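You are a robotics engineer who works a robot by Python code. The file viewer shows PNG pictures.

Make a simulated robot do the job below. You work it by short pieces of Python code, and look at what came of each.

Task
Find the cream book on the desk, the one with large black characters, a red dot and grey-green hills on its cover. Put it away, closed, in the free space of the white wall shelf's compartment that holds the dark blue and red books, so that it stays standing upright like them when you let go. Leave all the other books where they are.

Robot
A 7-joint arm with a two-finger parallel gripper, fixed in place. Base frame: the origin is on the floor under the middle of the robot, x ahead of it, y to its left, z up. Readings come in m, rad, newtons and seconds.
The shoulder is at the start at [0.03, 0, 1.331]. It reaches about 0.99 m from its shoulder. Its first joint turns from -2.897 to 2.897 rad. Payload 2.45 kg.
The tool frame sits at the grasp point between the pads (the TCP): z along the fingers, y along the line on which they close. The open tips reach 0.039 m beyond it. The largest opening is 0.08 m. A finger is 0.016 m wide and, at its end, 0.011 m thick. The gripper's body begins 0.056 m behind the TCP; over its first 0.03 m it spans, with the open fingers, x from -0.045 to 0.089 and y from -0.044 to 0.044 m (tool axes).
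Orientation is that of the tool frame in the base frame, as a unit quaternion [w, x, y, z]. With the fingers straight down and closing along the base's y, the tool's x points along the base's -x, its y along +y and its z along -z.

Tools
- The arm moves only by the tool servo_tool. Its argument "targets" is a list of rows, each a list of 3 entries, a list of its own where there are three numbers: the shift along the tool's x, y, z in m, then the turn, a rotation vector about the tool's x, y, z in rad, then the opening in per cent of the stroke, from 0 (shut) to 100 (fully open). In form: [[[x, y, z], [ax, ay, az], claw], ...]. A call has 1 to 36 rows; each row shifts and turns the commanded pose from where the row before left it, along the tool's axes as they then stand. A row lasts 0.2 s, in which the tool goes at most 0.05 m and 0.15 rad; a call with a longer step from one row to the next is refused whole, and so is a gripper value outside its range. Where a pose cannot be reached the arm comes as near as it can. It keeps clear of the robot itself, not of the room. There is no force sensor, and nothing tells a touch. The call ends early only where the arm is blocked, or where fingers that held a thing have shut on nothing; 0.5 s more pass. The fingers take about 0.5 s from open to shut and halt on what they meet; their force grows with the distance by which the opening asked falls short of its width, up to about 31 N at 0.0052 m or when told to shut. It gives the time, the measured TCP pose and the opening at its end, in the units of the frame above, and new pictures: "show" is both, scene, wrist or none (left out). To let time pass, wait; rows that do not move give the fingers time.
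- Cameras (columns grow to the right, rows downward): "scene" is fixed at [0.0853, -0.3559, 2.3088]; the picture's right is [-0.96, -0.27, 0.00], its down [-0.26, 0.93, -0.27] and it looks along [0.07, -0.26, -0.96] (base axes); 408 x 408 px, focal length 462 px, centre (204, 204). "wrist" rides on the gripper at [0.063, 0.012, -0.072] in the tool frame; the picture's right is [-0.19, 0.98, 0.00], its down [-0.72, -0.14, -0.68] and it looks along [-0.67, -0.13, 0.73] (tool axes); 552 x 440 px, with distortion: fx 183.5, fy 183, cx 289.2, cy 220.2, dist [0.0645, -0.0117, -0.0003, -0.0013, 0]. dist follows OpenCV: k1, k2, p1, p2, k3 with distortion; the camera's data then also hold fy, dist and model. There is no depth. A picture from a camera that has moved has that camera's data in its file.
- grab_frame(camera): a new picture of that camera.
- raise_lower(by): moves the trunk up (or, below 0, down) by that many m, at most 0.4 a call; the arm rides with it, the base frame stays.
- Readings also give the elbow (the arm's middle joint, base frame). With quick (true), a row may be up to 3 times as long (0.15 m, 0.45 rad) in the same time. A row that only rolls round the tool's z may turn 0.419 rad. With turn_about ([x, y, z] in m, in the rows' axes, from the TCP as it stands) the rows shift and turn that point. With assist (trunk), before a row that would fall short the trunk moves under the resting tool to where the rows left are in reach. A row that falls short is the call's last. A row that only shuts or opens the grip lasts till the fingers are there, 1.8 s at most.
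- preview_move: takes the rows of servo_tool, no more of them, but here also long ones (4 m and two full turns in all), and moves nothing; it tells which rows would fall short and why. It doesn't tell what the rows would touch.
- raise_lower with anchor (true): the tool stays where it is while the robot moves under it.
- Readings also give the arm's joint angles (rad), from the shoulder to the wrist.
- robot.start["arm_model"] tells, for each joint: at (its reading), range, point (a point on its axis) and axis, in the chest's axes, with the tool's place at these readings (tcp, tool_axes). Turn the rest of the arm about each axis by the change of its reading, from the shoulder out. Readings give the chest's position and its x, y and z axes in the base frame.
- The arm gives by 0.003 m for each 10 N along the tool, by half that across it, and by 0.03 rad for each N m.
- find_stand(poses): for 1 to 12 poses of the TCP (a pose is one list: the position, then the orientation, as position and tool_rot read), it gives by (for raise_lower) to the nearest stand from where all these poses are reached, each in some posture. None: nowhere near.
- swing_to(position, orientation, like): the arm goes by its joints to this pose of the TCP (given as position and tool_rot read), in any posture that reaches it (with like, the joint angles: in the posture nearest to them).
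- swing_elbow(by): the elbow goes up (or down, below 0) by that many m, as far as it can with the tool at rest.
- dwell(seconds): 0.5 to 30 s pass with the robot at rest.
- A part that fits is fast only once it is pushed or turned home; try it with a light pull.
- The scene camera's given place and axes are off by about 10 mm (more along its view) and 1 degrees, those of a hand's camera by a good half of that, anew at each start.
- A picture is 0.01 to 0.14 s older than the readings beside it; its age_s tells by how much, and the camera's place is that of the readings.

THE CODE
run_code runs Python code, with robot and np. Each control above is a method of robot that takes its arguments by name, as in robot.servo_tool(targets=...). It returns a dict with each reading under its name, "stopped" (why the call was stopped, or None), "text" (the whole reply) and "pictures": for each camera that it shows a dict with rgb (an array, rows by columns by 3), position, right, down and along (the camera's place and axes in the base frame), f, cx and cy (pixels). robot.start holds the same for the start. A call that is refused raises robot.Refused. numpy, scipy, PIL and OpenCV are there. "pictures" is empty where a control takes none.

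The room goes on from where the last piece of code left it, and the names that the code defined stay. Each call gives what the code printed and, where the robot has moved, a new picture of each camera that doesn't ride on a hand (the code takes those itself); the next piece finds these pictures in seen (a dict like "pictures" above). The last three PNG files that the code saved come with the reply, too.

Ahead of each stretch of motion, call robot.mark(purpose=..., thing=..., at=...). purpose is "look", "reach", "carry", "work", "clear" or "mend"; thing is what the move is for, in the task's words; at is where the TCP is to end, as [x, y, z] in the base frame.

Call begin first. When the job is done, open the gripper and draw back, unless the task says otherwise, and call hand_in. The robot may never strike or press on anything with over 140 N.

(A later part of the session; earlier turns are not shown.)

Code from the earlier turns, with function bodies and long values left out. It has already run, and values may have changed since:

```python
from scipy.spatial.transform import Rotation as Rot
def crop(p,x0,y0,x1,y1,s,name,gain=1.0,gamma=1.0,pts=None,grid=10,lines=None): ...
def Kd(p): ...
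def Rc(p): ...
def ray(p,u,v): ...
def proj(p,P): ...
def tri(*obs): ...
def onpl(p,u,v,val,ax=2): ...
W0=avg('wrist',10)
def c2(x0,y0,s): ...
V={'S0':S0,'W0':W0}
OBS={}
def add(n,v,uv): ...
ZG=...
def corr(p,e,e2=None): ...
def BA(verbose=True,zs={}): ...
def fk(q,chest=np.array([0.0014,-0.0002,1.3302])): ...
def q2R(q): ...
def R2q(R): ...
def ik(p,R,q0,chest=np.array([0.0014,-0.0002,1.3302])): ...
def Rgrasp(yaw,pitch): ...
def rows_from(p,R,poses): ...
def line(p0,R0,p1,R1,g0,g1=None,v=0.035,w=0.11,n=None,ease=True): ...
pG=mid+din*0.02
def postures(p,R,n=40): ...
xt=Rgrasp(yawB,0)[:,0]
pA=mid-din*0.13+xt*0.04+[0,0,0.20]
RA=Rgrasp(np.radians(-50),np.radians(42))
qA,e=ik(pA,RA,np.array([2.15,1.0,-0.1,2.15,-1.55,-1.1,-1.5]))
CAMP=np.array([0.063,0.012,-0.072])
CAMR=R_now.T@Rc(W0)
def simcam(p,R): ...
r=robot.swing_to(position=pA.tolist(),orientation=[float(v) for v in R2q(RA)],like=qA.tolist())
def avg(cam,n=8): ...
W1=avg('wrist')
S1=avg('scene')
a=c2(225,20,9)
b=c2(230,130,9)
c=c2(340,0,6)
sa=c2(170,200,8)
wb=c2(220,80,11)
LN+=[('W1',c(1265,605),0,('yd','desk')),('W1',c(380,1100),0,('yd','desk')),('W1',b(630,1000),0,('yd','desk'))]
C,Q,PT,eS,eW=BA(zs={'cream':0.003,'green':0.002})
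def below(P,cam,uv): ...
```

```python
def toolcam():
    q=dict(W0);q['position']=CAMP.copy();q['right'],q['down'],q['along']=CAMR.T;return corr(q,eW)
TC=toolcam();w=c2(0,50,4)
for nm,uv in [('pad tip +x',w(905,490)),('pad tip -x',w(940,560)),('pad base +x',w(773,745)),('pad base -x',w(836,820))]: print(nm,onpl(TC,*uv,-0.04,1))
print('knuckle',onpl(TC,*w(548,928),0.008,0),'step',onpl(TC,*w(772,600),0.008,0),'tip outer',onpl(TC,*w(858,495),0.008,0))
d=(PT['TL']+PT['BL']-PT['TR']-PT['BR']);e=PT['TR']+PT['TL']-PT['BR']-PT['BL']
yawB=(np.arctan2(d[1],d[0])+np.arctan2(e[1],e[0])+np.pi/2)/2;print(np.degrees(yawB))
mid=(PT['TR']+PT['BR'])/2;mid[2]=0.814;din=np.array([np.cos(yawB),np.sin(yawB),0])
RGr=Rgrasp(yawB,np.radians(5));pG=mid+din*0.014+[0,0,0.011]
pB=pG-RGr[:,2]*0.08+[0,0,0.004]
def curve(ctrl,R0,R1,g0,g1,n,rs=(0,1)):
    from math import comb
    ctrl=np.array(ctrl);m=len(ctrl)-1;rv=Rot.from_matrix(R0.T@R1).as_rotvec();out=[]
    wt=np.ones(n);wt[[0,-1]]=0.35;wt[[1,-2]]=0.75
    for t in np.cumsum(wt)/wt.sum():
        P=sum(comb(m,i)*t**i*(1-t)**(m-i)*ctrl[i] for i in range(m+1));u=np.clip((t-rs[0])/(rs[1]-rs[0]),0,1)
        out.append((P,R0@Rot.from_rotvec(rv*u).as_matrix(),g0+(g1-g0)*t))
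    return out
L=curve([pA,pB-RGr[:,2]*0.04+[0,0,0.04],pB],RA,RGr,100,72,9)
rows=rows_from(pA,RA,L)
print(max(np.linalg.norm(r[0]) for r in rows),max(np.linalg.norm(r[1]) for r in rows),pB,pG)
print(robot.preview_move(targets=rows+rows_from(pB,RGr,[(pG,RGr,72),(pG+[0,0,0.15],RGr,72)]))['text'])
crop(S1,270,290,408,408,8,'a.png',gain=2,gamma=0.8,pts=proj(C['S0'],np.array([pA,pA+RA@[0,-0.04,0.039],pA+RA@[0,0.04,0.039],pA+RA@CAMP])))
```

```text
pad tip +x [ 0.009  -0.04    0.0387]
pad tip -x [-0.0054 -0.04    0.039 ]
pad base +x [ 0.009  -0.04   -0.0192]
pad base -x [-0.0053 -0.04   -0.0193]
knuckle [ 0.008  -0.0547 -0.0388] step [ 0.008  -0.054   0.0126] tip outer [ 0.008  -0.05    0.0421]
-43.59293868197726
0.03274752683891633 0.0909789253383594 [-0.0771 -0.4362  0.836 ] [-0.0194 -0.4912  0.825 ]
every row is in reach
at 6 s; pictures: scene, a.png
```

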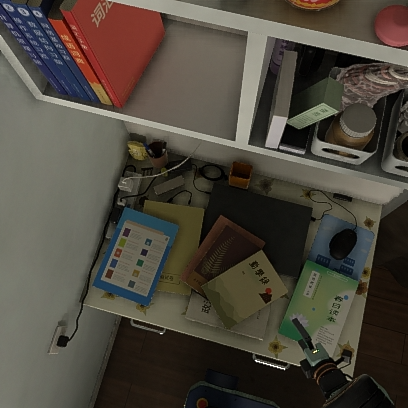

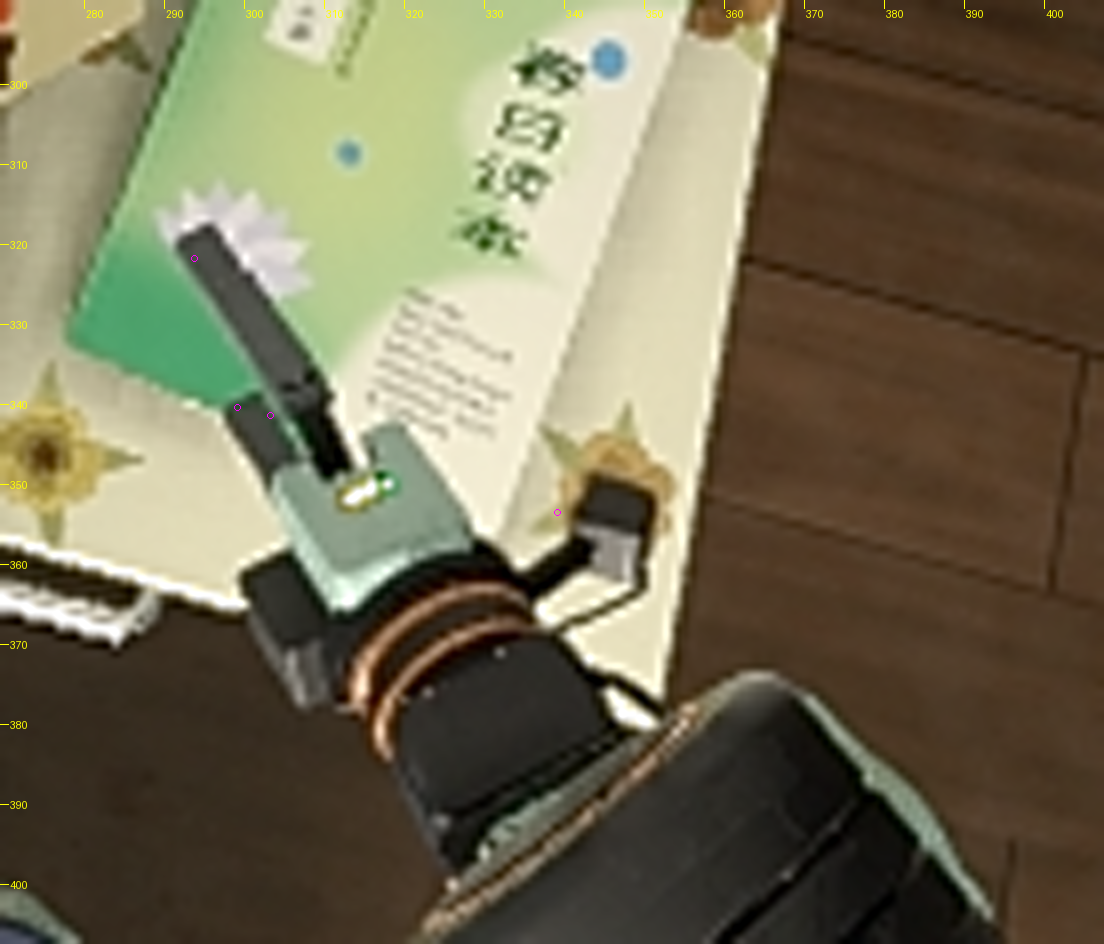

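```python
robot.mark(purpose='reach',thing='the cream book',at=[float(v) for v in pG])
r=robot.servo_tool(targets=rows);print(r['text'])
cmd=(pB.copy(),RGr.copy())
W2=avg('wrist');S2=avg('scene');r2=r
bk=np.array([PT[k] for k in ['TL','TR','BR','BL','dot']]+[PT['TR']-[0,0,0.016],PT['BR']-[0,0,0.016]])
crop(W2,0,0,552,330,2,'a.png',gain=1.3,gamma=0.8,grid=50)
crop(W2,200,0,440,270,4,'b.png',gain=1.3,gamma=0.8,pts=proj(corr(W2,eW),bk),grid=20)
crop(S2,220,250,380,408,7,'c.png',gain=1.6,gamma=0.8)
```

```text
time_s: 8.3
position: [-0.0768, -0.436, 0.8366]
tool_rot: [0.266, -0.291, 0.677, -0.622]
width: 0.0579
joint angles: [2.304, 1.724, 0.021, 1.538, -1.532, -1.468, -1.693]
elbow: [-0.2344, -0.293, 1.2266]
joints allow a turn about the tool's z of: [4.538, -1.222]
trunk travel left (down, up): [-0.359, 0.181]
chest position: [-0.0005, 0.0002, 1.331]
chest axes: [[1.0, 0.0, -0.0001], [0.0, 1.0, 0.0001], [0.0001, -0.0001, 1.0]]
at 8 s; pictures: scene, a.png, b.png, c.png
```

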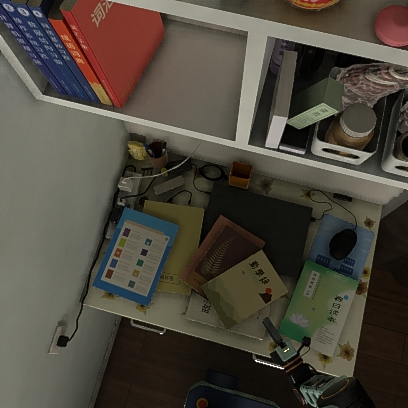

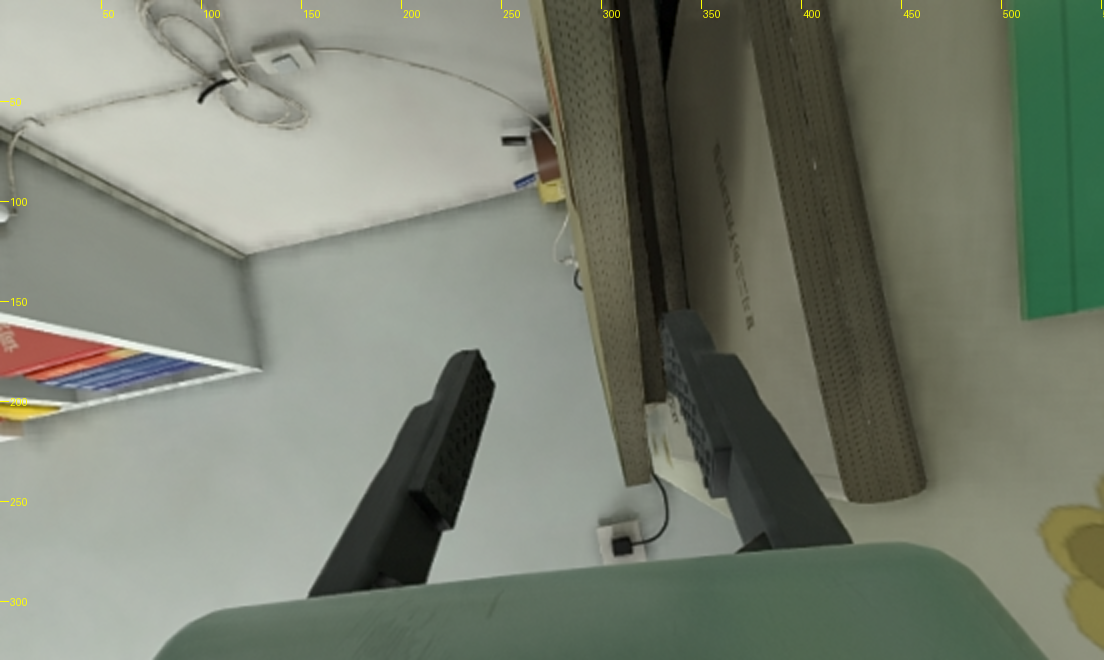

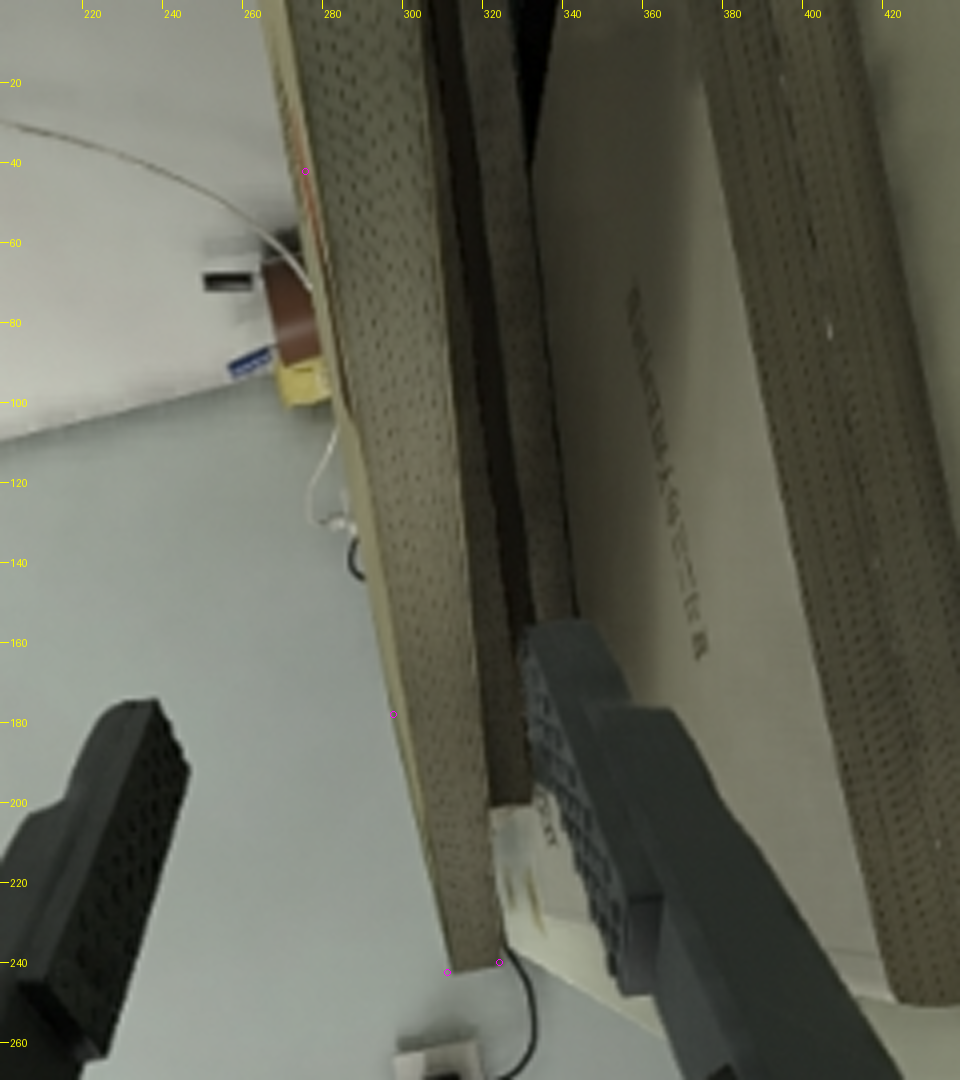

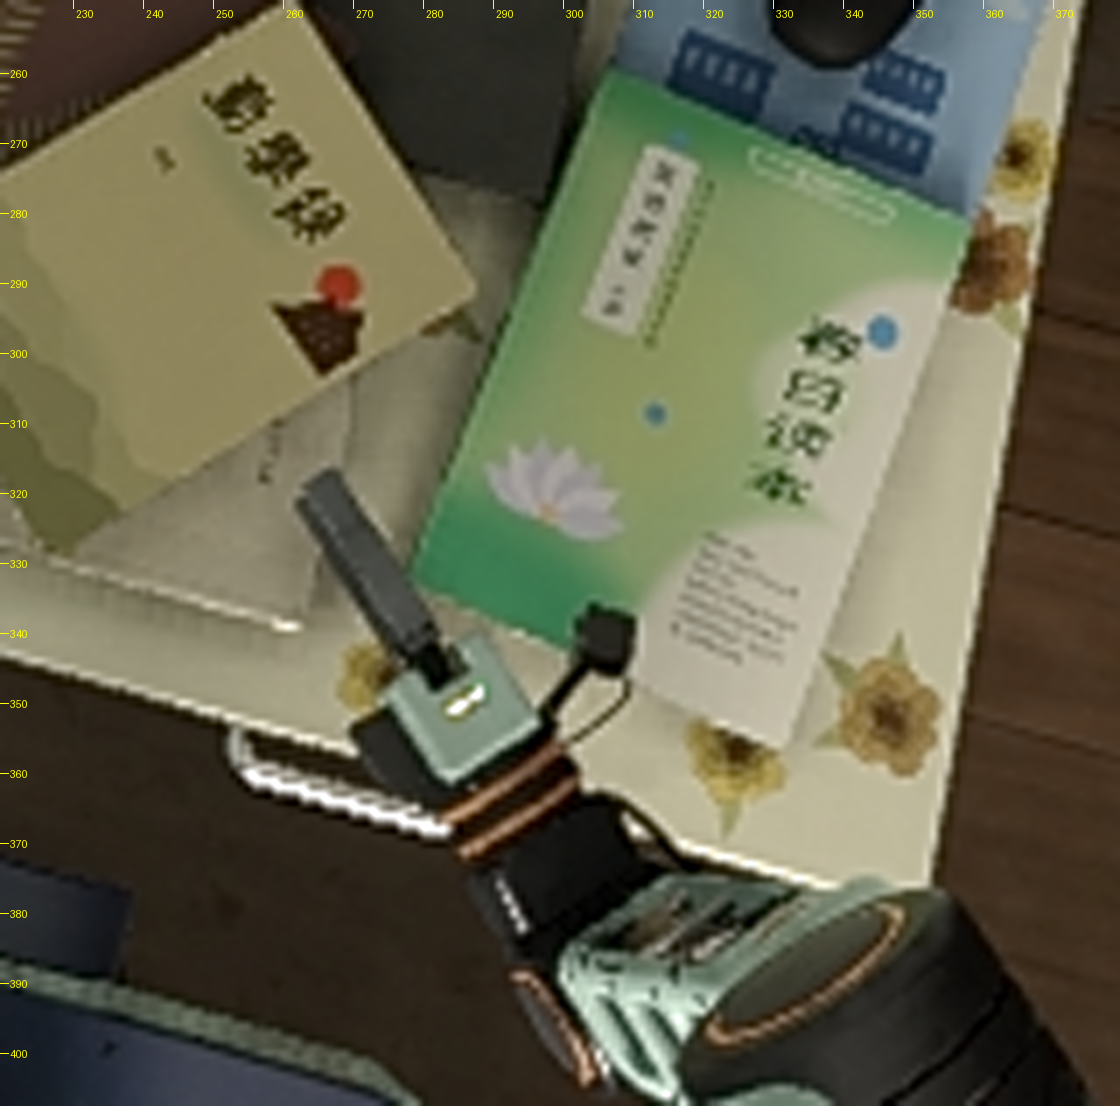

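```python
b=c2(200,0,4);a=c2(0,0,2)
V['W2']=W2
for k,uv in [('BR',b(452,974)),('greenBL',a(1022,321)),('greyBR',a(846,501)),('sailR',b(358,440))]: add(k,'W2',uv)
LN+=[('W2',a(2,313.5),0,('yf','zb')),('W2',a(255,368),0,('yf','zb')),('W2',a(2,321.5),0,('yf','z0'))]
C,Q,PT,eS,eW=BA(zs={'cream':0.002,'green':0.002})
for n in ['TL','TR','BR','BL','greyBR','greenBL']: print(n,PT[n])
TC=toolcam()
for nm,uv in [('pad tip +x',b(157,698)),('pad tip -x',b(192,768)),('pad base +x',b(41,982)),('pad base -x',b(106,1057))]: print(nm,onpl(TC,*uv,-0.029,1))
for nm,uv in [('R pad tip +x',b(526,626)),('pad base +x',b(625,900)),('pad base -x',b(622,995))]: print(nm,onpl(TC,*uv,0.029,1),onpl(TC,*uv,0.007 if '+' in nm else -0.007,0))
m=(PT['TR']+PT['BR'])/2
def onplane(cam,uv,p0,n):
    o,d=ray(cam,*uv);return o+d*((p0-o)@n)/(d@n)
for uv in [b(395,640),b(476,640),b(345,340),b(450,340),b(452,974),b(506,966)]: 
    P=onplane(C['W2'],uv,m,din);print(P,(P-m)@xt)
print('brown corner',onpl(C['W2'],*b(530,803),0.790),onplane(C['W2'],b(490,807),np.array([-0.031,-0.664,0]),np.array([0.936,-0.351,0])))
```

```text
S0 rms 0.28 [('lid', array([ 1.1, -0.4]))]
W0 rms 0.27 [('flB', array([-0. ,  1.1]))]
W1 rms 0.19 []
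W2 rms 0.12 []
lines [ 0.   0.6  0.2 -0.  -0.  -0.4 -0.3 -0.4  0.   0.3 -0.5  0.1 -0.   0.2  0.   0.1  0.1  0.2 -0.2 -0.1  0.2 -0.3 -0.2  0.2  0.2 -0.2 -0.3  0.3 -0.1 -0.  -0.
  0.3 -0.1  0.4 -0.4  0.   0.2 -0.1 -0.2  0.2  0.1 -0.2]
scene [ 0.0019 -0.0073  0.0028  0.0113 -0.0167  0.0078] wrist [ 0.0039  0.0033 -0.0042 -0.004  -0.0018  0.0011] sd [0.0026 0.0023 0.0037 0.0019 0.003  0.0035]
{'yaw': (-0.0002, 0.0034), 'yf': (-0.7159, 0.0023), 'z0': (1.5078, 0.0025), 'zb': (1.4803, 0.0026), 'z1': (1.8316, 0.003), 'xd': (0.1368, 0.0038), 'xd2': (0.1125, 0.0038), 'xl': (0.5238, 0.0042), 'yb': (-0.9428, 0.0029), 'yd': (-0.3531, 0.0027), 'xr': (-0.3696, 0.0043), 'desk': (0.7468, 0.003), 'blue': (0.7903, 0.0025), 'green': (0.7605, 0.0032), 'cream': (0.8206, 0.0025)}
TL [ 0.0045 -0.6716  0.8199]
TR [-0.1086 -0.5617  0.8213]
BR [ 0.0496 -0.3981  0.8208]
BL [ 0.1638 -0.5053  0.8202]
greyBR [-0.0708 -0.3985  0.7672]
greenBL [-0.1117 -0.4324  0.7598]
pad tip +x [ 0.0089 -0.029   0.0327]
pad tip -x [-0.0064 -0.029   0.0346]
pad base +x [ 0.0091 -0.029  -0.0275]
pad base -x [-0.0064 -0.029  -0.0267]
R pad tip +x [0.0173 0.029  0.0165] [0.007  0.032  0.0378]
pad base +x [ 0.0164  0.029  -0.0338] [ 0.007   0.0316 -0.025 ]
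pad base -x [ 0.0047  0.029  -0.0346] [-0.007   0.0316 -0.0261]
[-0.0268 -0.4771  0.8204] -0.003851348314828659
[-0.0241 -0.4742  0.8041] -0.007834211171231655
[-0.0607 -0.5127  0.8203] 0.04530568845291465
[-0.0584 -0.5102  0.8041] 0.041867399638698455
[ 0.0479 -0.3985  0.8207] -0.11226887911442744
[ 0.0487 -0.3977  0.8042] -0.11338074253958476
brown corner [ 0.0328 -0.4436  0.79  ] [ 0.0506 -0.4464  0.7989]
at 8 s; pictures: none, as the robot has not moved
```

```python
mid=(PT['TR']+PT['BR'])/2;mid[2]=0.8123
pG=mid+din*0.014+[0,0,0.012]
L=curve([cmd[0],pG-RGr[:,2]*0.06-[0,0,0.003],pG],RGr,RGr,72,72,6)
L+=[(pG,RGr,50),(pG,RGr,35),(pG,RGr,20),(pG,RGr,0)]
rows=rows_from(*cmd,L)
robot.mark(purpose='reach',thing='the cream book',at=[float(v) for v in pG])
r=robot.servo_tool(targets=rows);print(r['text']);cmd=(pG.copy(),RGr.copy());r3=r
W3=avg('wrist');S3=avg('scene')
crop(W3,0,0,552,330,2,'a.png',gain=1.3,gamma=0.8,grid=50)
crop(S3,170,200,340,380,6,'c.png',gain=1.6,gamma=0.8,pts=[OBS[k]['S0'] for k in ['TL','TR','BR','BL']])
```

```text
time_s: 12.0
position: [-0.0186, -0.4896, 0.8249]
tool_rot: [0.266, -0.288, 0.675, -0.625]
width: 0.0162
joint angles: [2.197, 1.765, 0.115, 1.466, -1.436, -1.393, -1.674]
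elbow: [-0.1925, -0.3176, 1.2155]
joints allow a turn about the tool's z of: [4.538, -1.571]
trunk travel left (down, up): [-0.359, 0.181]
chest position: [-0.0004, 0.0001, 1.331]
chest axes: [[1.0, 0.0, -0.0001], [0.0, 1.0, 0.0002], [0.0001, -0.0002, 1.0]]
at 12 s; pictures: scene, a.png, c.png
```

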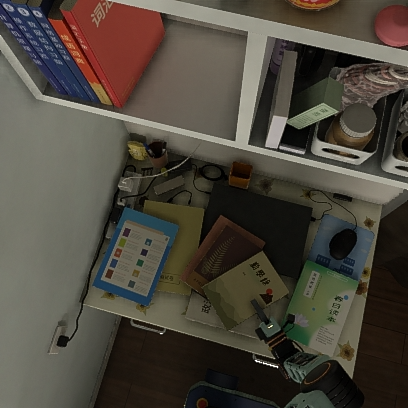

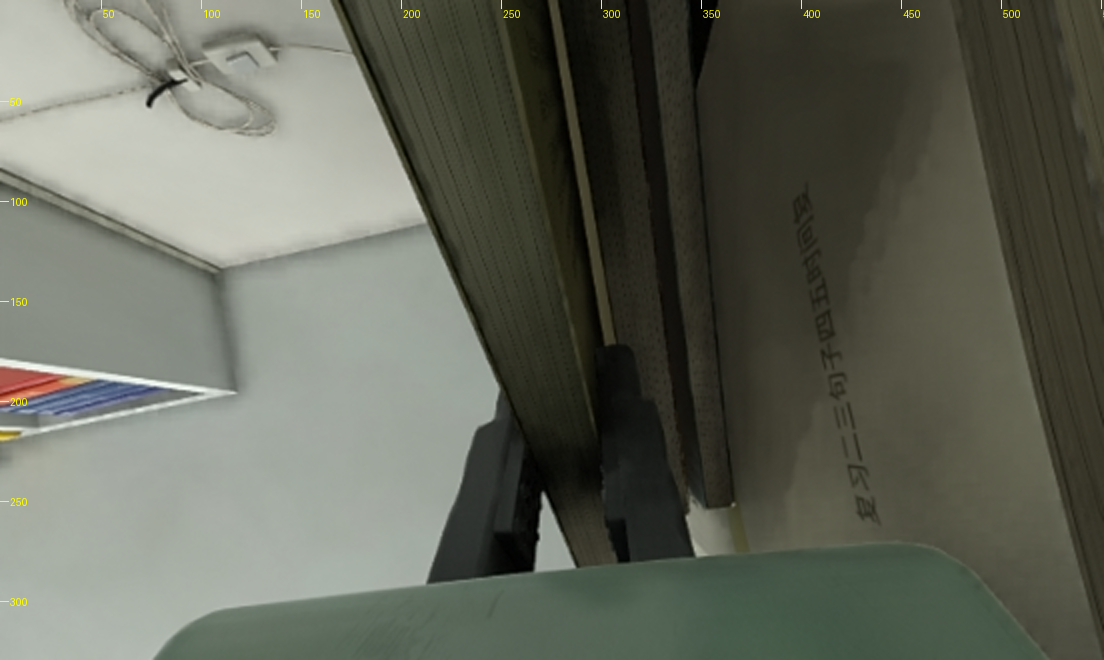

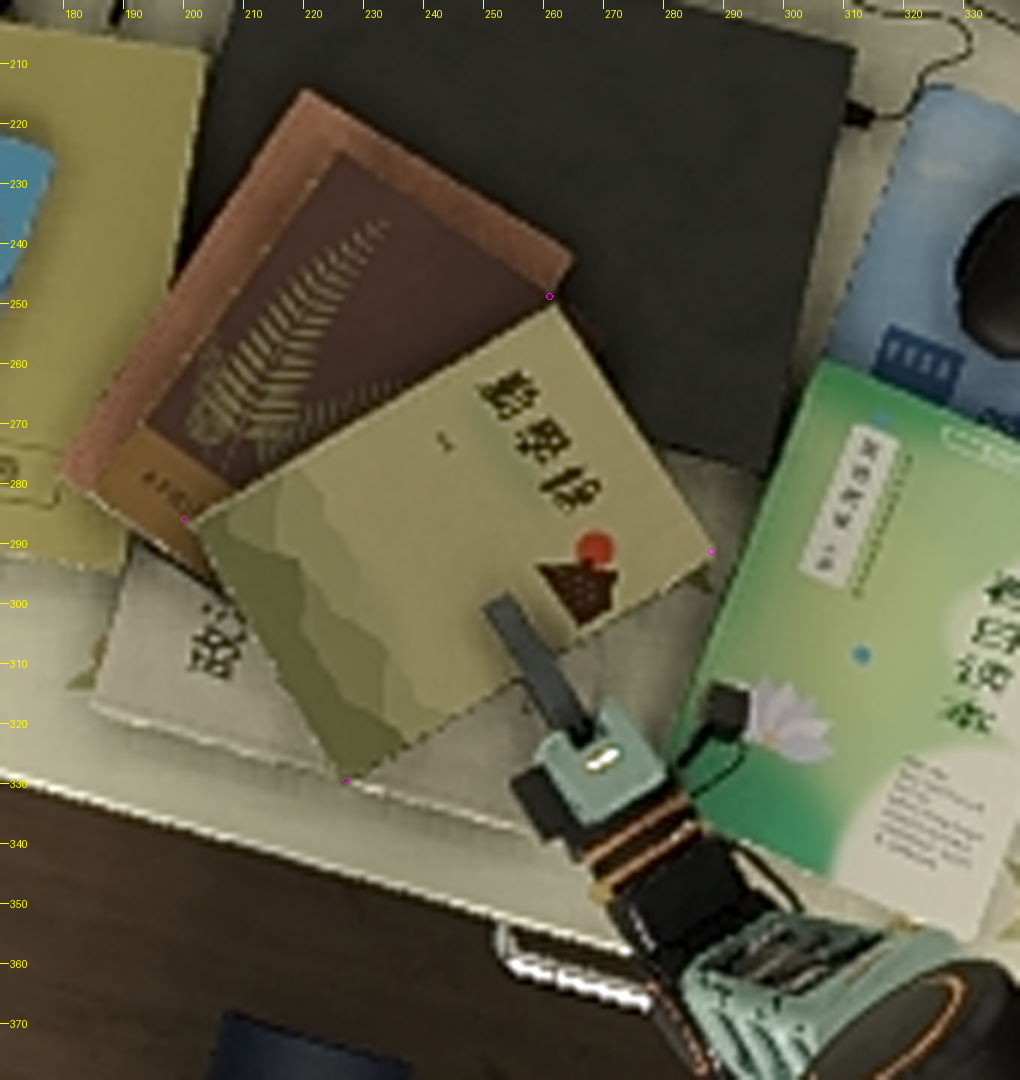

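```python
c=c2(0,0,5)
rf=onpl(C['S0'],*c(610,540),Q['z0']);rb=onpl(C['S0'],*c(826,165),Q['z0']);rt=onpl(C['S0'],*c(352,58),rf[1],1)
print(rf,rb,rt,np.degrees(np.arctan2(*(rb-rf)[[1,0]])))
def Rshelf(yaw):
    z=np.array([np.cos(yaw),np.sin(yaw),0]);x=np.array([0,0,1.]);return np.array([x,np.cross(z,x),z]).T
RS=Rshelf(np.radians(-99))
pS=rf+RS[:,1]*0.041+RS[:,2]*0.022;pS[2]=Q['z0']+0.114
pS0=pS-RS[:,2]*0.215+[0,0,0.03]
pL=pG+[0,0,0.13]
BK=np.array([[x,y,z] for x in(-0.114,0.114) for y in(-0.008,0.008) for z in(-0.014,0.143)])
qL,e=ik(pL,RGr,np.array(r3['joint angles']));print(qL,e)
for seed in [[1.3,0.2,0.3,1.8,-2.1,0.7,-1.2],[1.7,0.3,0.8,1.8,-2.0,0.9,-1.3],[1.9,0.5,1.1,1.8,-2.0,1.1,-1.4]]:
    qS0,e=ik(pS0,RS,np.array(seed));qS,e2=ik(pS,RS,qS0);print('pre',qS0.round(2),e,'fin',qS.round(2),e2)
    for t in np.linspace(0,1,11):
        P,R,pts=fk(qL+(qS0-qL)*t);B=P+BK@R.T;u=(pS0-pL)/np.linalg.norm(pS0-pL)
        print(P.round(3),'dev',np.linalg.norm(np.cross(P-pL,u)).round(2),'z',R[:,2].round(2),'x',R[:,0].round(2),'el',pts[3].round(2),'ymin',B[:,1].min().round(3),'zmax',B[:,2].max().round(2),'xmax',B[:,0].max().round(2))
print(pS,pS0)
```

```text
[ 0.3647 -0.7279  1.5078] [ 0.3321 -0.9101  1.5078] [ 0.3859 -0.7279  1.775 ] -100.12336632328251
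[ 2.2172  1.4377  0.1291  1.8326 -1.4103 -1.3753 -1.717 ] 9.786607916983543e-05
pre [ 1.11  0.2   0.42  1.67 -1.82  1.08 -1.24] 0.00012814484661446455 fin [ 1.23  0.6   0.34  1.17 -1.92  0.83 -1.34] 0.0001700100711804381
[-0.019 -0.49   0.954] dev 0.0 z [ 0.72 -0.69 -0.09] x [-0.69 -0.72 -0.  ] el [-0.21 -0.33  1.35] ymin -0.671 zmax 0.96 xmax 0.16
[ 0.02  -0.528  0.968] dev 0.05 z [ 0.78 -0.55 -0.28] x [-0.55 -0.83  0.09] el [-0.17 -0.35  1.4 ] ymin -0.702 zmax 0.99 xmax 0.2
[ 0.056 -0.564  0.99 ] dev 0.09 z [ 0.76 -0.45 -0.47] x [-0.41 -0.89  0.18] el [-0.12 -0.36  1.44] ymin -0.73 zmax 1.02 xmax 0.22
[ 0.091 -0.599  1.023] dev 0.12 z [ 0.66 -0.4  -0.63] x [-0.29 -0.92  0.28] el [-0.08 -0.36  1.49] ymin -0.761 zmax 1.07 xmax 0.22
[ 0.127 -0.632  1.071] dev 0.15 z [ 0.52 -0.43 -0.74] x [-0.17 -0.9   0.4 ] el [-0.03 -0.35  1.54] ymin -0.796 zmax 1.13 xmax 0.23
[ 0.167 -0.659  1.136] dev 0.18 z [ 0.36 -0.51 -0.78] x [-0.07 -0.85  0.52] el [ 0.01 -0.32  1.58] ymin -0.83 zmax 1.21 xmax 0.23
[ 0.21  -0.676  1.219] dev 0.19 z [ 0.21 -0.64 -0.74] x [ 0.01 -0.76  0.65] el [ 0.05 -0.29  1.62] ymin -0.855 zmax 1.3 xmax 0.25
[ 0.255 -0.676  1.317] dev 0.18 z [ 0.09 -0.78 -0.62] x [ 0.06 -0.62  0.78] el [ 0.08 -0.25  1.65] ymin -0.859 zmax 1.41 xmax 0.28
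[ 0.299 -0.654  1.426] dev 0.15 z [-0.   -0.9  -0.44] x [ 0.08 -0.44  0.89] el [ 0.09 -0.2   1.68] ymin -0.832 zmax 1.53 xmax 0.32
[ 0.334 -0.605  1.54 ] dev 0.09 z [-0.08 -0.97 -0.23] x [ 0.06 -0.23  0.97] el [ 0.1  -0.15  1.7 ] ymin -0.771 zmax 1.65 xmax 0.35
[ 0.354 -0.531  1.652] dev 0.0 z [-0.16 -0.99  0.  ] x [0. 0. 1.] el [ 0.1  -0.1   1.72] ymin -0.673 zmax 1.77 xmax 0.36
pre [ 1.48  0.27  0.9   1.67 -1.9   1.2  -1.28] 0.00010147337631377976 fin [ 1.45  0.67  0.75  1.17 -2.09  0.97 -1.43] 0.00018450270374916627
[-0.019 -0.49   0.954] dev 0.0 z [ 0.72 -0.69 -0.09] x [-0.69 -0.72 -0.  ] el [-0.21 -0.33  1.35] ymin -0.671 zmax 0.96 xmax 0.16
[ 0.022 -0.533  0.975] dev 0.05 z [ 0.78 -0.57 -0.25] x [-0.57 -0.82  0.09] el [-0.18 -0.34  1.39] ymin -0.708 zmax 1.0 xmax 0.2
[ 0.061 -0.571  1.003] dev 0.09 z [ 0.77 -0.48 -0.42] x [-0.45 -0.88  0.18] el [-0.15 -0.35  1.44] ymin -0.74 zmax 1.04 xmax 0.23
[ 0.098 -0.607  1.041] dev 0.13 z [ 0.7  -0.44 -0.57] x [-0.33 -0.9   0.28] el [-0.11 -0.35  1.49] ymin -0.772 zmax 1.09 xmax 0.24
[ 0.133 -0.639  1.091] dev 0.16 z [ 0.57 -0.45 -0.68] x [-0.23 -0.89  0.4 ] el [-0.08 -0.34  1.53] ymin -0.805 zmax 1.15 xmax 0.25
[ 0.17  -0.665  1.155] dev 0.18 z [ 0.43 -0.53 -0.73] x [-0.13 -0.84  0.53] el [-0.04 -0.32  1.57] ymin -0.837 zmax 1.23 xmax 0.25
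[ 0.209 -0.68   1.236] dev 0.18 z [ 0.28 -0.64 -0.71] x [-0.06 -0.75  0.66] el [-0.01 -0.3   1.61] ymin -0.859 zmax 1.32 xmax 0.26
[ 0.25  -0.679  1.33 ] dev 0.18 z [ 0.14 -0.78 -0.62] x [-0.   -0.62  0.78] el [ 0.02 -0.26  1.64] ymin -0.862 zmax 1.43 xmax 0.28
[ 0.29  -0.657  1.436] dev 0.14 z [ 0.03 -0.89 -0.45] x [ 0.03 -0.45  0.89] el [ 0.04 -0.22  1.67] ymin -0.836 zmax 1.54 xmax 0.31
[ 0.327 -0.608  1.546] dev 0.09 z [-0.07 -0.97 -0.23] x [ 0.03 -0.24  0.97] el [ 0.06 -0.18  1.7 ] ymin -0.774 zmax 1.66 xmax 0.34
[ 0.354 -0.531  1.652] dev 0.0 z [-0.16 -0.99  0.  ] x [0. 0. 1.] el [ 0.07 -0.13  1.71] ymin -0.673 zmax 1.77 xmax 0.36
pre [ 1.67  0.38  1.19  1.68 -1.99  1.32 -1.33] 7.986202559154096e-05 fin [ 1.55  0.76  1.    1.17 -2.22  1.07 -1.51] 0.00019908380925663554
[-0.019 -0.49   0.954] dev 0.0 z [ 0.72 -0.69 -0.09] x [-0.69 -0.72 -0.  ] el [-0.21 -0.33  1.35] ymin -0.671 zmax 0.96 xmax 0.16
[ 0.027 -0.533  0.977] dev 0.05 z [ 0.79 -0.57 -0.23] x [-0.57 -0.82  0.08] el [-0.19 -0.34  1.39] ymin -0.709 zmax 1.0 xmax 0.21
[ 0.069 -0.572  1.006] dev 0.09 z [ 0.78 -0.48 -0.39] x [-0.45 -0.88  0.18] el [-0.16 -0.35  1.43] ymin -0.741 zmax 1.04 xmax 0.24
[ 0.109 -0.607  1.044] dev 0.13 z [ 0.72 -0.44 -0.54] x [-0.34 -0.9   0.28] el [-0.13 -0.35  1.48] ymin -0.772 zmax 1.09 xmax 0.25
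[ 0.145 -0.639  1.095] dev 0.16 z [ 0.61 -0.45 -0.65] x [-0.23 -0.89  0.4 ] el [-0.1  -0.34  1.52] ymin -0.805 zmax 1.15 xmax 0.26
[ 0.181 -0.664  1.16 ] dev 0.18 z [ 0.47 -0.53 -0.71] x [-0.14 -0.84  0.53] el [-0.07 -0.32  1.56] ymin -0.836 zmax 1.23 xmax 0.27
[ 0.218 -0.68   1.24 ] dev 0.19 z [ 0.32 -0.64 -0.7 ] x [-0.06 -0.75  0.66] el [-0.04 -0.3   1.59] ymin -0.858 zmax 1.33 xmax 0.28
[ 0.255 -0.679  1.335] dev 0.18 z [ 0.17 -0.78 -0.61] x [-0.01 -0.62  0.79] el [-0.01 -0.28  1.63] ymin -0.862 zmax 1.43 xmax 0.29
[ 0.293 -0.657  1.44 ] dev 0.14 z [ 0.05 -0.9  -0.44] x [ 0.03 -0.44  0.9 ] el [ 0.01 -0.24  1.66] ymin -0.836 zmax 1.55 xmax 0.31
[ 0.328 -0.608  1.548] dev 0.09 z [-0.06 -0.97 -0.23] x [ 0.03 -0.23  0.97] el [ 0.03 -0.21  1.68] ymin -0.774 zmax 1.66 xmax 0.34
[ 0.354 -0.531  1.652] dev 0.0 z [-0.16 -0.99 -0.  ] x [ 0. -0.  1.] el [ 0.05 -0.17  1.7 ] ymin -0.673 zmax 1.77 xmax 0.36
[ 0.3207 -0.7432  1.6218] [ 0.3544 -0.5308  1.6518]
at 12 s; pictures: none, as the robot has not moved
```

```python
print('thing under shelf',onpl(C['W2'],2,107,1.46))
pL=pG+[0,0,0.10]
qL,e=ik(pL,RGr,np.array(r3['joint angles']));print(qL,e)
for pM,RM,seed in [(np.array([0.30,-0.53,1.27]),Rshelf(np.radians(-92)),[1.3,0.7,0.3,2.1,-1.6,1.0,-1.5]),(np.array([0.33,-0.53,1.30]),RS,[1.3,0.7,0.3,2.1,-1.6,1.0,-1.5])]:
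    qM,e=ik(pM,RM,np.array(seed));print('M',qM.round(2),e)
    for t in np.linspace(0,1,11):
        P,R,pts=fk(qL+(qM-qL)*t);B=P+BK@R.T;u=(pM-pL)/np.linalg.norm(pM-pL)
        print(P.round(3),'dev',np.linalg.norm(np.cross(P-pL,u)).round(2),'z',R[:,2].round(2),'x',R[:,0].round(2),'el',pts[3].round(2),'ymin',B[:,1].min().round(3),'z',B[:,2].min().round(2),B[:,2].max().round(2),'xmax',B[:,0].max().round(2))
    q=qM
    for P,R,g in (line(pM,RM,pS0,RS,0,v=0.08)+line(pS0,RS,pS,RS,0,v=0.1)):
        q,e=ik(P,R,q);print(P.round(2),q.round(2),round(e,3))
```

```text
thing under shelf [ 0.2366 -0.8299  1.46  ]
[ 2.2129  1.5108  0.1239  1.7595 -1.4163 -1.3788 -1.7164] 8.06960418982666e-05
M [ 1.25  0.74  0.44  2.18 -2.48  1.55 -0.4 ] 0.0003307281167315673
[-0.019 -0.49   0.924] dev 0.0 z [ 0.72 -0.69 -0.09] x [-0.69 -0.72 -0.  ] el [-0.21 -0.33  1.32] ymin -0.671 z 0.9 0.93 xmax 0.16
[ 0.04  -0.481  0.909] dev 0.05 z [ 0.82 -0.47 -0.33] x [-0.52 -0.85 -0.09] el [-0.17 -0.35  1.35] ymin -0.647 z 0.84 0.93 xmax 0.22
[ 0.079 -0.464  0.896] dev 0.1 z [ 0.79 -0.25 -0.56] x [-0.39 -0.91 -0.14] el [-0.14 -0.37  1.38] ymin -0.607 z 0.79 0.93 xmax 0.24
[ 0.099 -0.451  0.889] dev 0.12 z [ 0.65 -0.09 -0.76] x [-0.31 -0.94 -0.15] el [-0.1  -0.38  1.41] ymin -0.574 z 0.76 0.92 xmax 0.23
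[ 0.105 -0.45   0.893] dev 0.12 z [ 0.42 -0.03 -0.91] x [-0.25 -0.97 -0.08] el [-0.06 -0.38  1.44] ymin -0.567 z 0.75 0.92 xmax 0.2
[ 0.108 -0.465  0.912] dev 0.11 z [ 0.17 -0.1  -0.98] x [-0.19 -0.98  0.06] el [-0.02 -0.38  1.47] ymin -0.592 z 0.76 0.93 xmax 0.16
[ 0.118 -0.493  0.949] dev 0.08 z [-0.04 -0.27 -0.96] x [-0.11 -0.96  0.27] el [ 0.02 -0.37  1.5 ] ymin -0.642 z 0.78 0.99 xmax 0.14
[ 0.142 -0.526  1.006] dev 0.07 z [-0.17 -0.51 -0.84] x [-0.02 -0.85  0.52] el [ 0.06 -0.36  1.53] ymin -0.697 z 0.83 1.08 xmax 0.15
[ 0.184 -0.55   1.082] dev 0.06 z [-0.21 -0.75 -0.63] x [ 0.06 -0.65  0.76] el [ 0.09 -0.33  1.56] ymin -0.733 z 0.9 1.18 xmax 0.2
[ 0.24  -0.555  1.172] dev 0.04 z [-0.15 -0.93 -0.34] x [ 0.08 -0.35  0.93] el [ 0.12 -0.31  1.58] ymin -0.729 z 1.02 1.28 xmax 0.26
[ 0.3  -0.53  1.27] dev 0.0 z [-0.03 -1.   -0.  ] x [ 0. -0.  1.] el [ 0.14 -0.28  1.61] ymin -0.673 z 1.16 1.38 xmax 0.31
[ 0.31 -0.53  1.31] [ 1.26  0.66  0.47  2.18 -2.43  1.49 -0.45] 0.0
[ 0.32 -0.53  1.38] [ 1.27  0.5   0.52  2.13 -2.31  1.36 -0.58] 0.0
[ 0.33 -0.53  1.46] [ 1.27  0.37  0.55  2.05 -2.18  1.25 -0.74] 0.0
[ 0.34 -0.53  1.54] [ 1.27  0.28  0.58  1.93 -2.04  1.17 -0.93] 0.0
[ 0.35 -0.53  1.61] [ 1.27  0.23  0.6   1.77 -1.91  1.12 -1.14] 0.0
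[ 0.35 -0.53  1.65] [ 1.26  0.22  0.61  1.67 -1.84  1.12 -1.25] 0.0
[ 0.35 -0.57  1.65] [ 1.28  0.28  0.59  1.62 -1.88  1.08 -1.26] 0.0
[ 0.34 -0.64  1.64] [ 1.31  0.4   0.55  1.47 -1.94  1.01 -1.28] 0.0
[ 0.33 -0.71  1.63] [ 1.32  0.54  0.52  1.29 -1.98  0.93 -1.33] 0.0
[ 0.32 -0.74  1.62] [ 1.33  0.62  0.51  1.17 -1.99  0.88 -1.38] 0.0
M [ 1.12  0.7   0.4   2.07 -2.25  1.52 -0.48] 0.00028121349609699724
[-0.019 -0.49   0.924] dev 0.0 z [ 0.72 -0.69 -0.09] x [-0.69 -0.72 -0.  ] el [-0.21 -0.33  1.32] ymin -0.671 z 0.9 0.93 xmax 0.16
[ 0.039 -0.489  0.91 ] dev 0.05 z [ 0.81 -0.48 -0.33] x [-0.53 -0.84 -0.07] el [-0.17 -0.35  1.35] ymin -0.657 z 0.85 0.93 xmax 0.22
[ 0.08  -0.482  0.898] dev 0.09 z [ 0.78 -0.28 -0.56] x [-0.41 -0.91 -0.11] el [-0.13 -0.37  1.38] ymin -0.628 z 0.8 0.92 xmax 0.24
[ 0.104 -0.476  0.894] dev 0.11 z [ 0.63 -0.14 -0.76] x [-0.32 -0.94 -0.1 ] el [-0.08 -0.38  1.41] ymin -0.606 z 0.77 0.92 xmax 0.24
[ 0.118 -0.48   0.901] dev 0.12 z [ 0.41 -0.09 -0.91] x [-0.27 -0.96 -0.03] el [-0.04 -0.38  1.45] ymin -0.605 z 0.76 0.92 xmax 0.21
[ 0.128 -0.496  0.924] dev 0.11 z [ 0.17 -0.15 -0.97] x [-0.21 -0.97  0.11] el [ 0.01 -0.38  1.48] ymin -0.63 z 0.77 0.95 xmax 0.18
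[ 0.145 -0.522  0.966] dev 0.09 z [-0.05 -0.31 -0.95] x [-0.14 -0.94  0.31] el [ 0.05 -0.37  1.51] ymin -0.674 z 0.79 1.01 xmax 0.17
[ 0.174 -0.548  1.027] dev 0.08 z [-0.19 -0.53 -0.83] x [-0.05 -0.84  0.54] el [ 0.09 -0.35  1.54] ymin -0.72 z 0.85 1.1 xmax 0.19
[ 0.218 -0.565  1.107] dev 0.07 z [-0.25 -0.75 -0.61] x [ 0.02 -0.64  0.77] el [ 0.12 -0.32  1.57] ymin -0.747 z 0.93 1.2 xmax 0.23
[ 0.273 -0.562  1.2  ] dev 0.05 z [-0.23 -0.92 -0.33] x [ 0.05 -0.35  0.94] el [ 0.15 -0.29  1.59] ymin -0.734 z 1.05 1.31 xmax 0.29
[ 0.33 -0.53  1.3 ] dev 0.0 z [-0.16 -0.99 -0.  ] x [ 0. -0.  1.] el [ 0.17 -0.25  1.62] ymin -0.673 z 1.19 1.41 xmax 0.34
[ 0.33 -0.53  1.34] [ 1.13  0.63  0.42  2.07 -2.22  1.47 -0.53] 0.0
[ 0.34 -0.53  1.41] [ 1.14  0.49  0.45  2.04 -2.15  1.37 -0.66] 0.0
[ 0.34 -0.53  1.48] [ 1.16  0.37  0.47  1.97 -2.07  1.27 -0.8 ] 0.0
[ 0.35 -0.53  1.55] [ 1.17  0.28  0.49  1.88 -1.98  1.19 -0.97] 0.0
[ 0.35 -0.53  1.62] [ 1.18  0.23  0.5   1.75 -1.88  1.12 -1.15] 0.0
[ 0.35 -0.53  1.65] [ 1.18  0.21  0.51  1.67 -1.83  1.1  -1.25] 0.0
[ 0.35 -0.57  1.65] [ 1.2   0.27  0.49  1.62 -1.86  1.06 -1.25] 0.0
[ 0.34 -0.64  1.64] [ 1.24  0.39  0.46  1.47 -1.92  0.98 -1.26] 0.0
[ 0.33 -0.71  1.63] [ 1.27  0.53  0.43  1.29 -1.95  0.9  -1.31] 0.0
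[ 0.32 -0.74  1.62] [ 1.28  0.61  0.42  1.17 -1.95  0.85 -1.36] 0.0
at 12 s; pictures: none, as the robot has not moved
```

```python
BKd=np.array([[x,0,z] for x in np.linspace(-0.114,0.114,5) for z in np.linspace(-0.014,0.143,4)])
def shelfdist(B):
    dy=np.maximum(B[:,1]+0.716,0);dz=np.maximum(1.44-B[:,2],0);return np.hypot(dy,dz).min()
rvT=Rot.from_matrix(RGr.T@RS).as_rotvec()
for pM,fr in [([0.10,-0.46,1.25],0.3),([0.15,-0.46,1.35],0.4),([0.2,-0.46,1.45],0.5),([0.25,-0.46,1.55],0.5),([0.2,-0.46,1.45],0.3)]:
    pM=np.array(pM);RM=RGr@Rot.from_rotvec(rvT*fr).as_matrix();q=qL
    for P,R,g in line(pL,RGr,pM,RM,0,v=0.04): q,e=ik(P,R,q)
    qM=q;qS0,e2=ik(pS0+[0,0.02,0],RS,np.array([1.5,0.3,0.8,1.8,-2.0,0.9,-1.3]))
    o=[]
    for t in np.linspace(0,1,21):
        P,R,pts=fk(qM+(qS0-qM)*t);B=P+BKd@R.T;o.append([shelfdist(B),B[:,0].max(),B[:,2].min()])
    o=np.array(o);print(pM,fr,qM.round(2),round(e,3),'clear',o[:,0].min().round(3),o[:,1].max().round(2),o[:,2].min().round(2))
import itertools
def bez(ctrl,t):
    from math import comb
    m=len(ctrl)-1;return sum(comb(m,i)*t**i*(1-t)**(m-i)*np.array(ctrl[i],float) for i in range(m+1))
def Rypr(y,p,r): return Rgrasp(np.radians(y),np.radians(p))@Rot.from_rotvec([0,0,np.radians(r)]).as_matrix()
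print(np.abs(Rypr(-99,0,-90)-RS).max())
y0=np.degrees(yawB)
def carry(pc,ac,n=30):
    wt=np.ones(n);wt[[0,-1]]=0.3;wt[[1,-2]]=0.6;wt[[2,-3]]=0.85
    return [(bez(pc,t),Rypr(*bez(ac,t)),0) for t in np.cumsum(wt)/wt.sum()]
pc=[pG,pG+[0,0,0.28],[0.33,-0.50,1.37],pS0]
for a1,a2 in [((y0,0,0),(-99,0,-90)),((y0,0,0),(-99,0,0)),((y0,0,0),(-110,50,-30)),((y0,20,0),(-110,70,-30)),((y0,0,-40),(y0,0,-90))]:
    L=carry(pc,[(y0,5,0),a1,a2,(-99,0,-90)])
    t=robot.preview_move(targets=rows_from(*cmd,L+[(pS,RS,0)]))['text'];print(a1,a2,t)
```

```text
[ 0.1  -0.46  1.25] 0.3 [ 1.99  0.53  0.34  2.57 -0.64 -1.18 -2.13] 0.065 clear 0.0 0.36 1.1
[ 0.15 -0.46  1.35] 0.4 [ 1.72  0.15  0.3   2.57 -0.33 -0.89 -2.1 ] 0.079 clear 0.013 0.36 1.17
[ 0.2  -0.46  1.45] 0.5 [ 1.75 -0.11  0.53  2.46  0.06 -0.54 -2.35] 0.0 clear 0.036 0.39 1.25
[ 0.25 -0.46  1.55] 0.5 [ 1.97 -0.28  0.78  2.23  0.02 -0.21 -2.19] 0.0 clear 0.043 0.39 1.34
[ 0.2  -0.46  1.45] 0.3 [ 1.92 -0.09  0.56  2.45 -0.55 -0.65 -1.61] 0.0 clear 0.023 0.38 1.27
2.220446049250313e-16
(np.float64(-43.59293868197726), 0, 0) (-99, 0, -90) every row is in reach
(np.float64(-43.59293868197726), 0, 0) (-99, 0, 0) every row is in reach
(np.float64(-43.59293868197726), 0, 0) (-110, 50, -30) every row is in reach
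(np.float64(-43.59293868197726), 20, 0) (-110, 70, -30) every row is in reach
(np.float64(-43.59293868197726), 0, -40) (np.float64(-43.59293868197726), 0, -90) every row is in reach
at 12 s; pictures: scene
```

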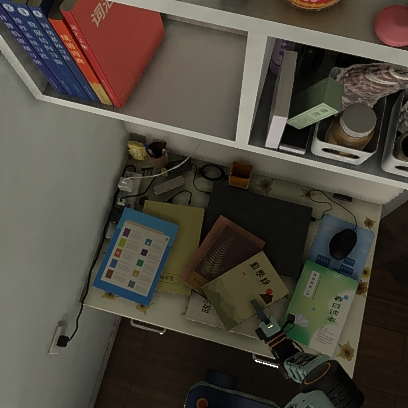

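```python
pS0=pS-RS[:,2]*0.225+[0,0,0.03]
pc=[pG,pG+[0,0,0.28],[0.33,-0.51,1.37],pS0]
for a1,a2 in [((y0,0,0),(-99,0,-90)),((y0,0,0),(-99,0,0)),((y0,0,0),(-110,30,-60)),((y0,0,-40),(y0,0,-90))]:
    L=carry(pc,[(y0,5,0),a1,a2,(-99,0,-90)],n=28)
    print(a1,a2,'clear',min(shelfdist(P+BKd@R.T) for P,R,g in L).round(3),'zmin',[round((P+BK@R.T)[:,2].min(),3) for P,R,g in L[:6]])
    q=np.array(r3['joint angles'])
    for i,(P,R,g) in enumerate(L+line(pS0,RS,pS,RS,0)):
        q,e=ik(P,R,q)
        if i%5==0: print('   ',q.round(2),round(e,3),fk(q)[2][3].round(2))
    for ro in (-0.2,-0.6,-1.2,-2.0):
        print('  roll',ro,robot.preview_move(targets=rows_from(*cmd,L+[(pS,RS,0)])+[[[0,0,0],[0,0,ro],0]])['text'][:110])
```

```text
(np.float64(-43.59293868197726), 0, 0) (-99, 0, -90) clear 0.054 zmin [np.float64(0.814), np.float64(0.834), np.float64(0.861), np.float64(0.892), np.float64(0.921), np.float64(0.949)]
    [ 2.2   1.73  0.11  1.5  -1.44 -1.39 -1.68] 0.0 [-0.2  -0.32  1.23]
    [ 2.21  1.41  0.2   1.95 -1.28 -1.39 -1.97] 0.0 [-0.21 -0.33  1.36]
    [ 2.09  1.07  0.4   2.37 -0.74 -1.49 -2.51] 0.0 [-0.14 -0.33  1.49]
    [ 1.8   0.63  0.69  2.47  0.14 -1.46 -2.94] 0.0 [-0.   -0.26  1.64]
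    [-0.21  0.6  -1.32  2.18  0.82 -0.63 -3.  ] 0.0 [0.27 0.01 1.66]
    [-0.22  1.12 -1.93  1.76  0.87  0.23 -2.96] 0.0 [0.39 0.04 1.52]
    [ 0.    1.07 -1.83  1.55  0.88  0.24 -2.96] 0.0 [ 0.38 -0.04  1.53]
    [ 0.41  1.12 -1.68  1.17  0.93  0.27 -2.89] 0.0 [ 0.35 -0.18  1.51]
  roll -0.2 every row is in reach
  roll -0.6 every row is in reach
  roll -1.2 every row is in reach
  roll -2.0 would fall short: row 30 (row 30: joint 7 at its end (1 is at the shoulder); short by 0.0 m and 0.262 rad; ano
(np.float64(-43.59293868197726), 0, 0) (-99, 0, 0) clear 0.051 zmin [np.float64(0.814), np.float64(0.835), np.float64(0.864), np.float64(0.897), np.float64(0.931), np.float64(0.964)]
    [ 2.2   1.73  0.11  1.5  -1.44 -1.39 -1.68] 0.0 [-0.2  -0.32  1.23]
    [ 2.22  1.41  0.21  1.95 -1.28 -1.38 -1.84] 0.0 [-0.21 -0.33  1.36]
    [ 2.15  1.09  0.46  2.37 -0.75 -1.44 -2.13] 0.0 [-0.16 -0.32  1.49]
    [ 1.93  0.71  0.84  2.47  0.12 -1.48 -2.39] 0.0 [-0.04 -0.28  1.62]
    [ 1.55  0.32  0.8   2.18  0.87 -1.23 -3.  ] 0.0 [ 0.06 -0.15  1.71]
    [-0.2   1.18 -1.97  1.76  1.06  0.28 -2.95] 0.0 [0.4  0.04 1.5 ]
    [ 0.    1.08 -1.85  1.55  0.93  0.25 -3.  ] 0.0 [ 0.38 -0.04  1.53]
    [ 0.42  1.13 -1.7   1.17  0.98  0.28 -2.92] 0.0 [ 0.35 -0.18  1.51]
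  roll -0.2 every row is in reach
  roll -0.6 every row is in reach
  roll -1.2 every row is in reach
  roll -2.0 would fall short: row 30 (row 30: joint 7 at its end (1 is at the shoulder); short by 0.001 m and 0.262 rad; a
(np.float64(-43.59293868197726), 0, 0) (-110, 30, -60) clear 0.047 zmin [np.float64(0.814), np.float64(0.834), np.float64(0.861), np.float64(0.891), np.float64(0.92), np.float64(0.947)]
    [ 2.2   1.73  0.11  1.5  -1.44 -1.39 -1.68] 0.0 [-0.2  -0.32  1.23]
    [ 2.2   1.39  0.2   1.97 -1.24 -1.36 -1.94] 0.0 [-0.2  -0.33  1.37]
    [ 2.05  0.98  0.41  2.41 -0.57 -1.38 -2.34] 0.0 [-0.12 -0.32  1.53]
    [ 1.71  0.46  0.65  2.45  0.4  -1.14 -2.7 ] 0.0 [ 0.03 -0.21  1.68]
    [-0.29  0.75 -1.53  2.09  1.12 -0.19 -3.  ] 0.0 [0.31 0.04 1.63]
    [-0.2   1.15 -1.96  1.73  0.91  0.34 -2.93] 0.0 [0.39 0.04 1.51]
    [ 0.    1.08 -1.84  1.55  0.91  0.25 -2.99] 0.0 [ 0.38 -0.04  1.53]
    [ 0.42  1.13 -1.69  1.17  0.97  0.28 -2.92] 0.0 [ 0.35 -0.18  1.51]
  roll -0.2 every row is in reach
  roll -0.6 every row is in reach
  roll -1.2 every row is in reach
  roll -2.0 would fall short: row 30 (row 30: joint 7 at its end (1 is at the shoulder); short by 0.001 m and 0.262 rad; a
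(np.float64(-43.59293868197726), 0, -40) (np.float64(-43.59293868197726), 0, -90) clear 0.053 zmin [np.float64(0.811), np.float64(0.826), np.float64(0.847), np.float64(0.872), np.float64(0.896), np.float64(0.921)]
    [ 2.2   1.73  0.11  1.5  -1.44 -1.39 -1.7 ] 0.0 [-0.2  -0.32  1.23]
    [ 2.18  1.4   0.16  1.91 -1.35 -1.4  -2.17] 0.0 [-0.2  -0.34  1.36]
    [ 2.07  1.02  0.29  2.27 -1.06 -1.39 -2.62] 0.0 [-0.13 -0.33  1.51]
    [ 1.85  0.57  0.48  2.44 -0.5  -1.28 -2.89] 0.0 [-0.02 -0.24  1.65]
    [ 0.39  0.21 -0.7   2.28  0.18 -0.86 -3.  ] 0.001 [ 0.13 -0.07  1.72]
    [-0.3   0.94 -1.82  1.81  0.68  0.05 -2.91] 0.0 [0.35 0.06 1.58]
    [-0.01  1.03 -1.79  1.55  0.7   0.21 -2.83] 0.0 [ 0.37 -0.03  1.55]
    [ 0.41  1.08 -1.61  1.17  0.75  0.24 -2.78] 0.0 [ 0.34 -0.18  1.52]
  roll -0.2 every row is in reach
  roll -0.6 every row is in reach
  roll -1.2 every row is in reach
  roll -2.0 would fall short: row 30 (row 30: joint 7 at its end (1 is at the shoulder); short by 0.001 m and 0.262 rad; a
at 12 s; pictures: scene
```

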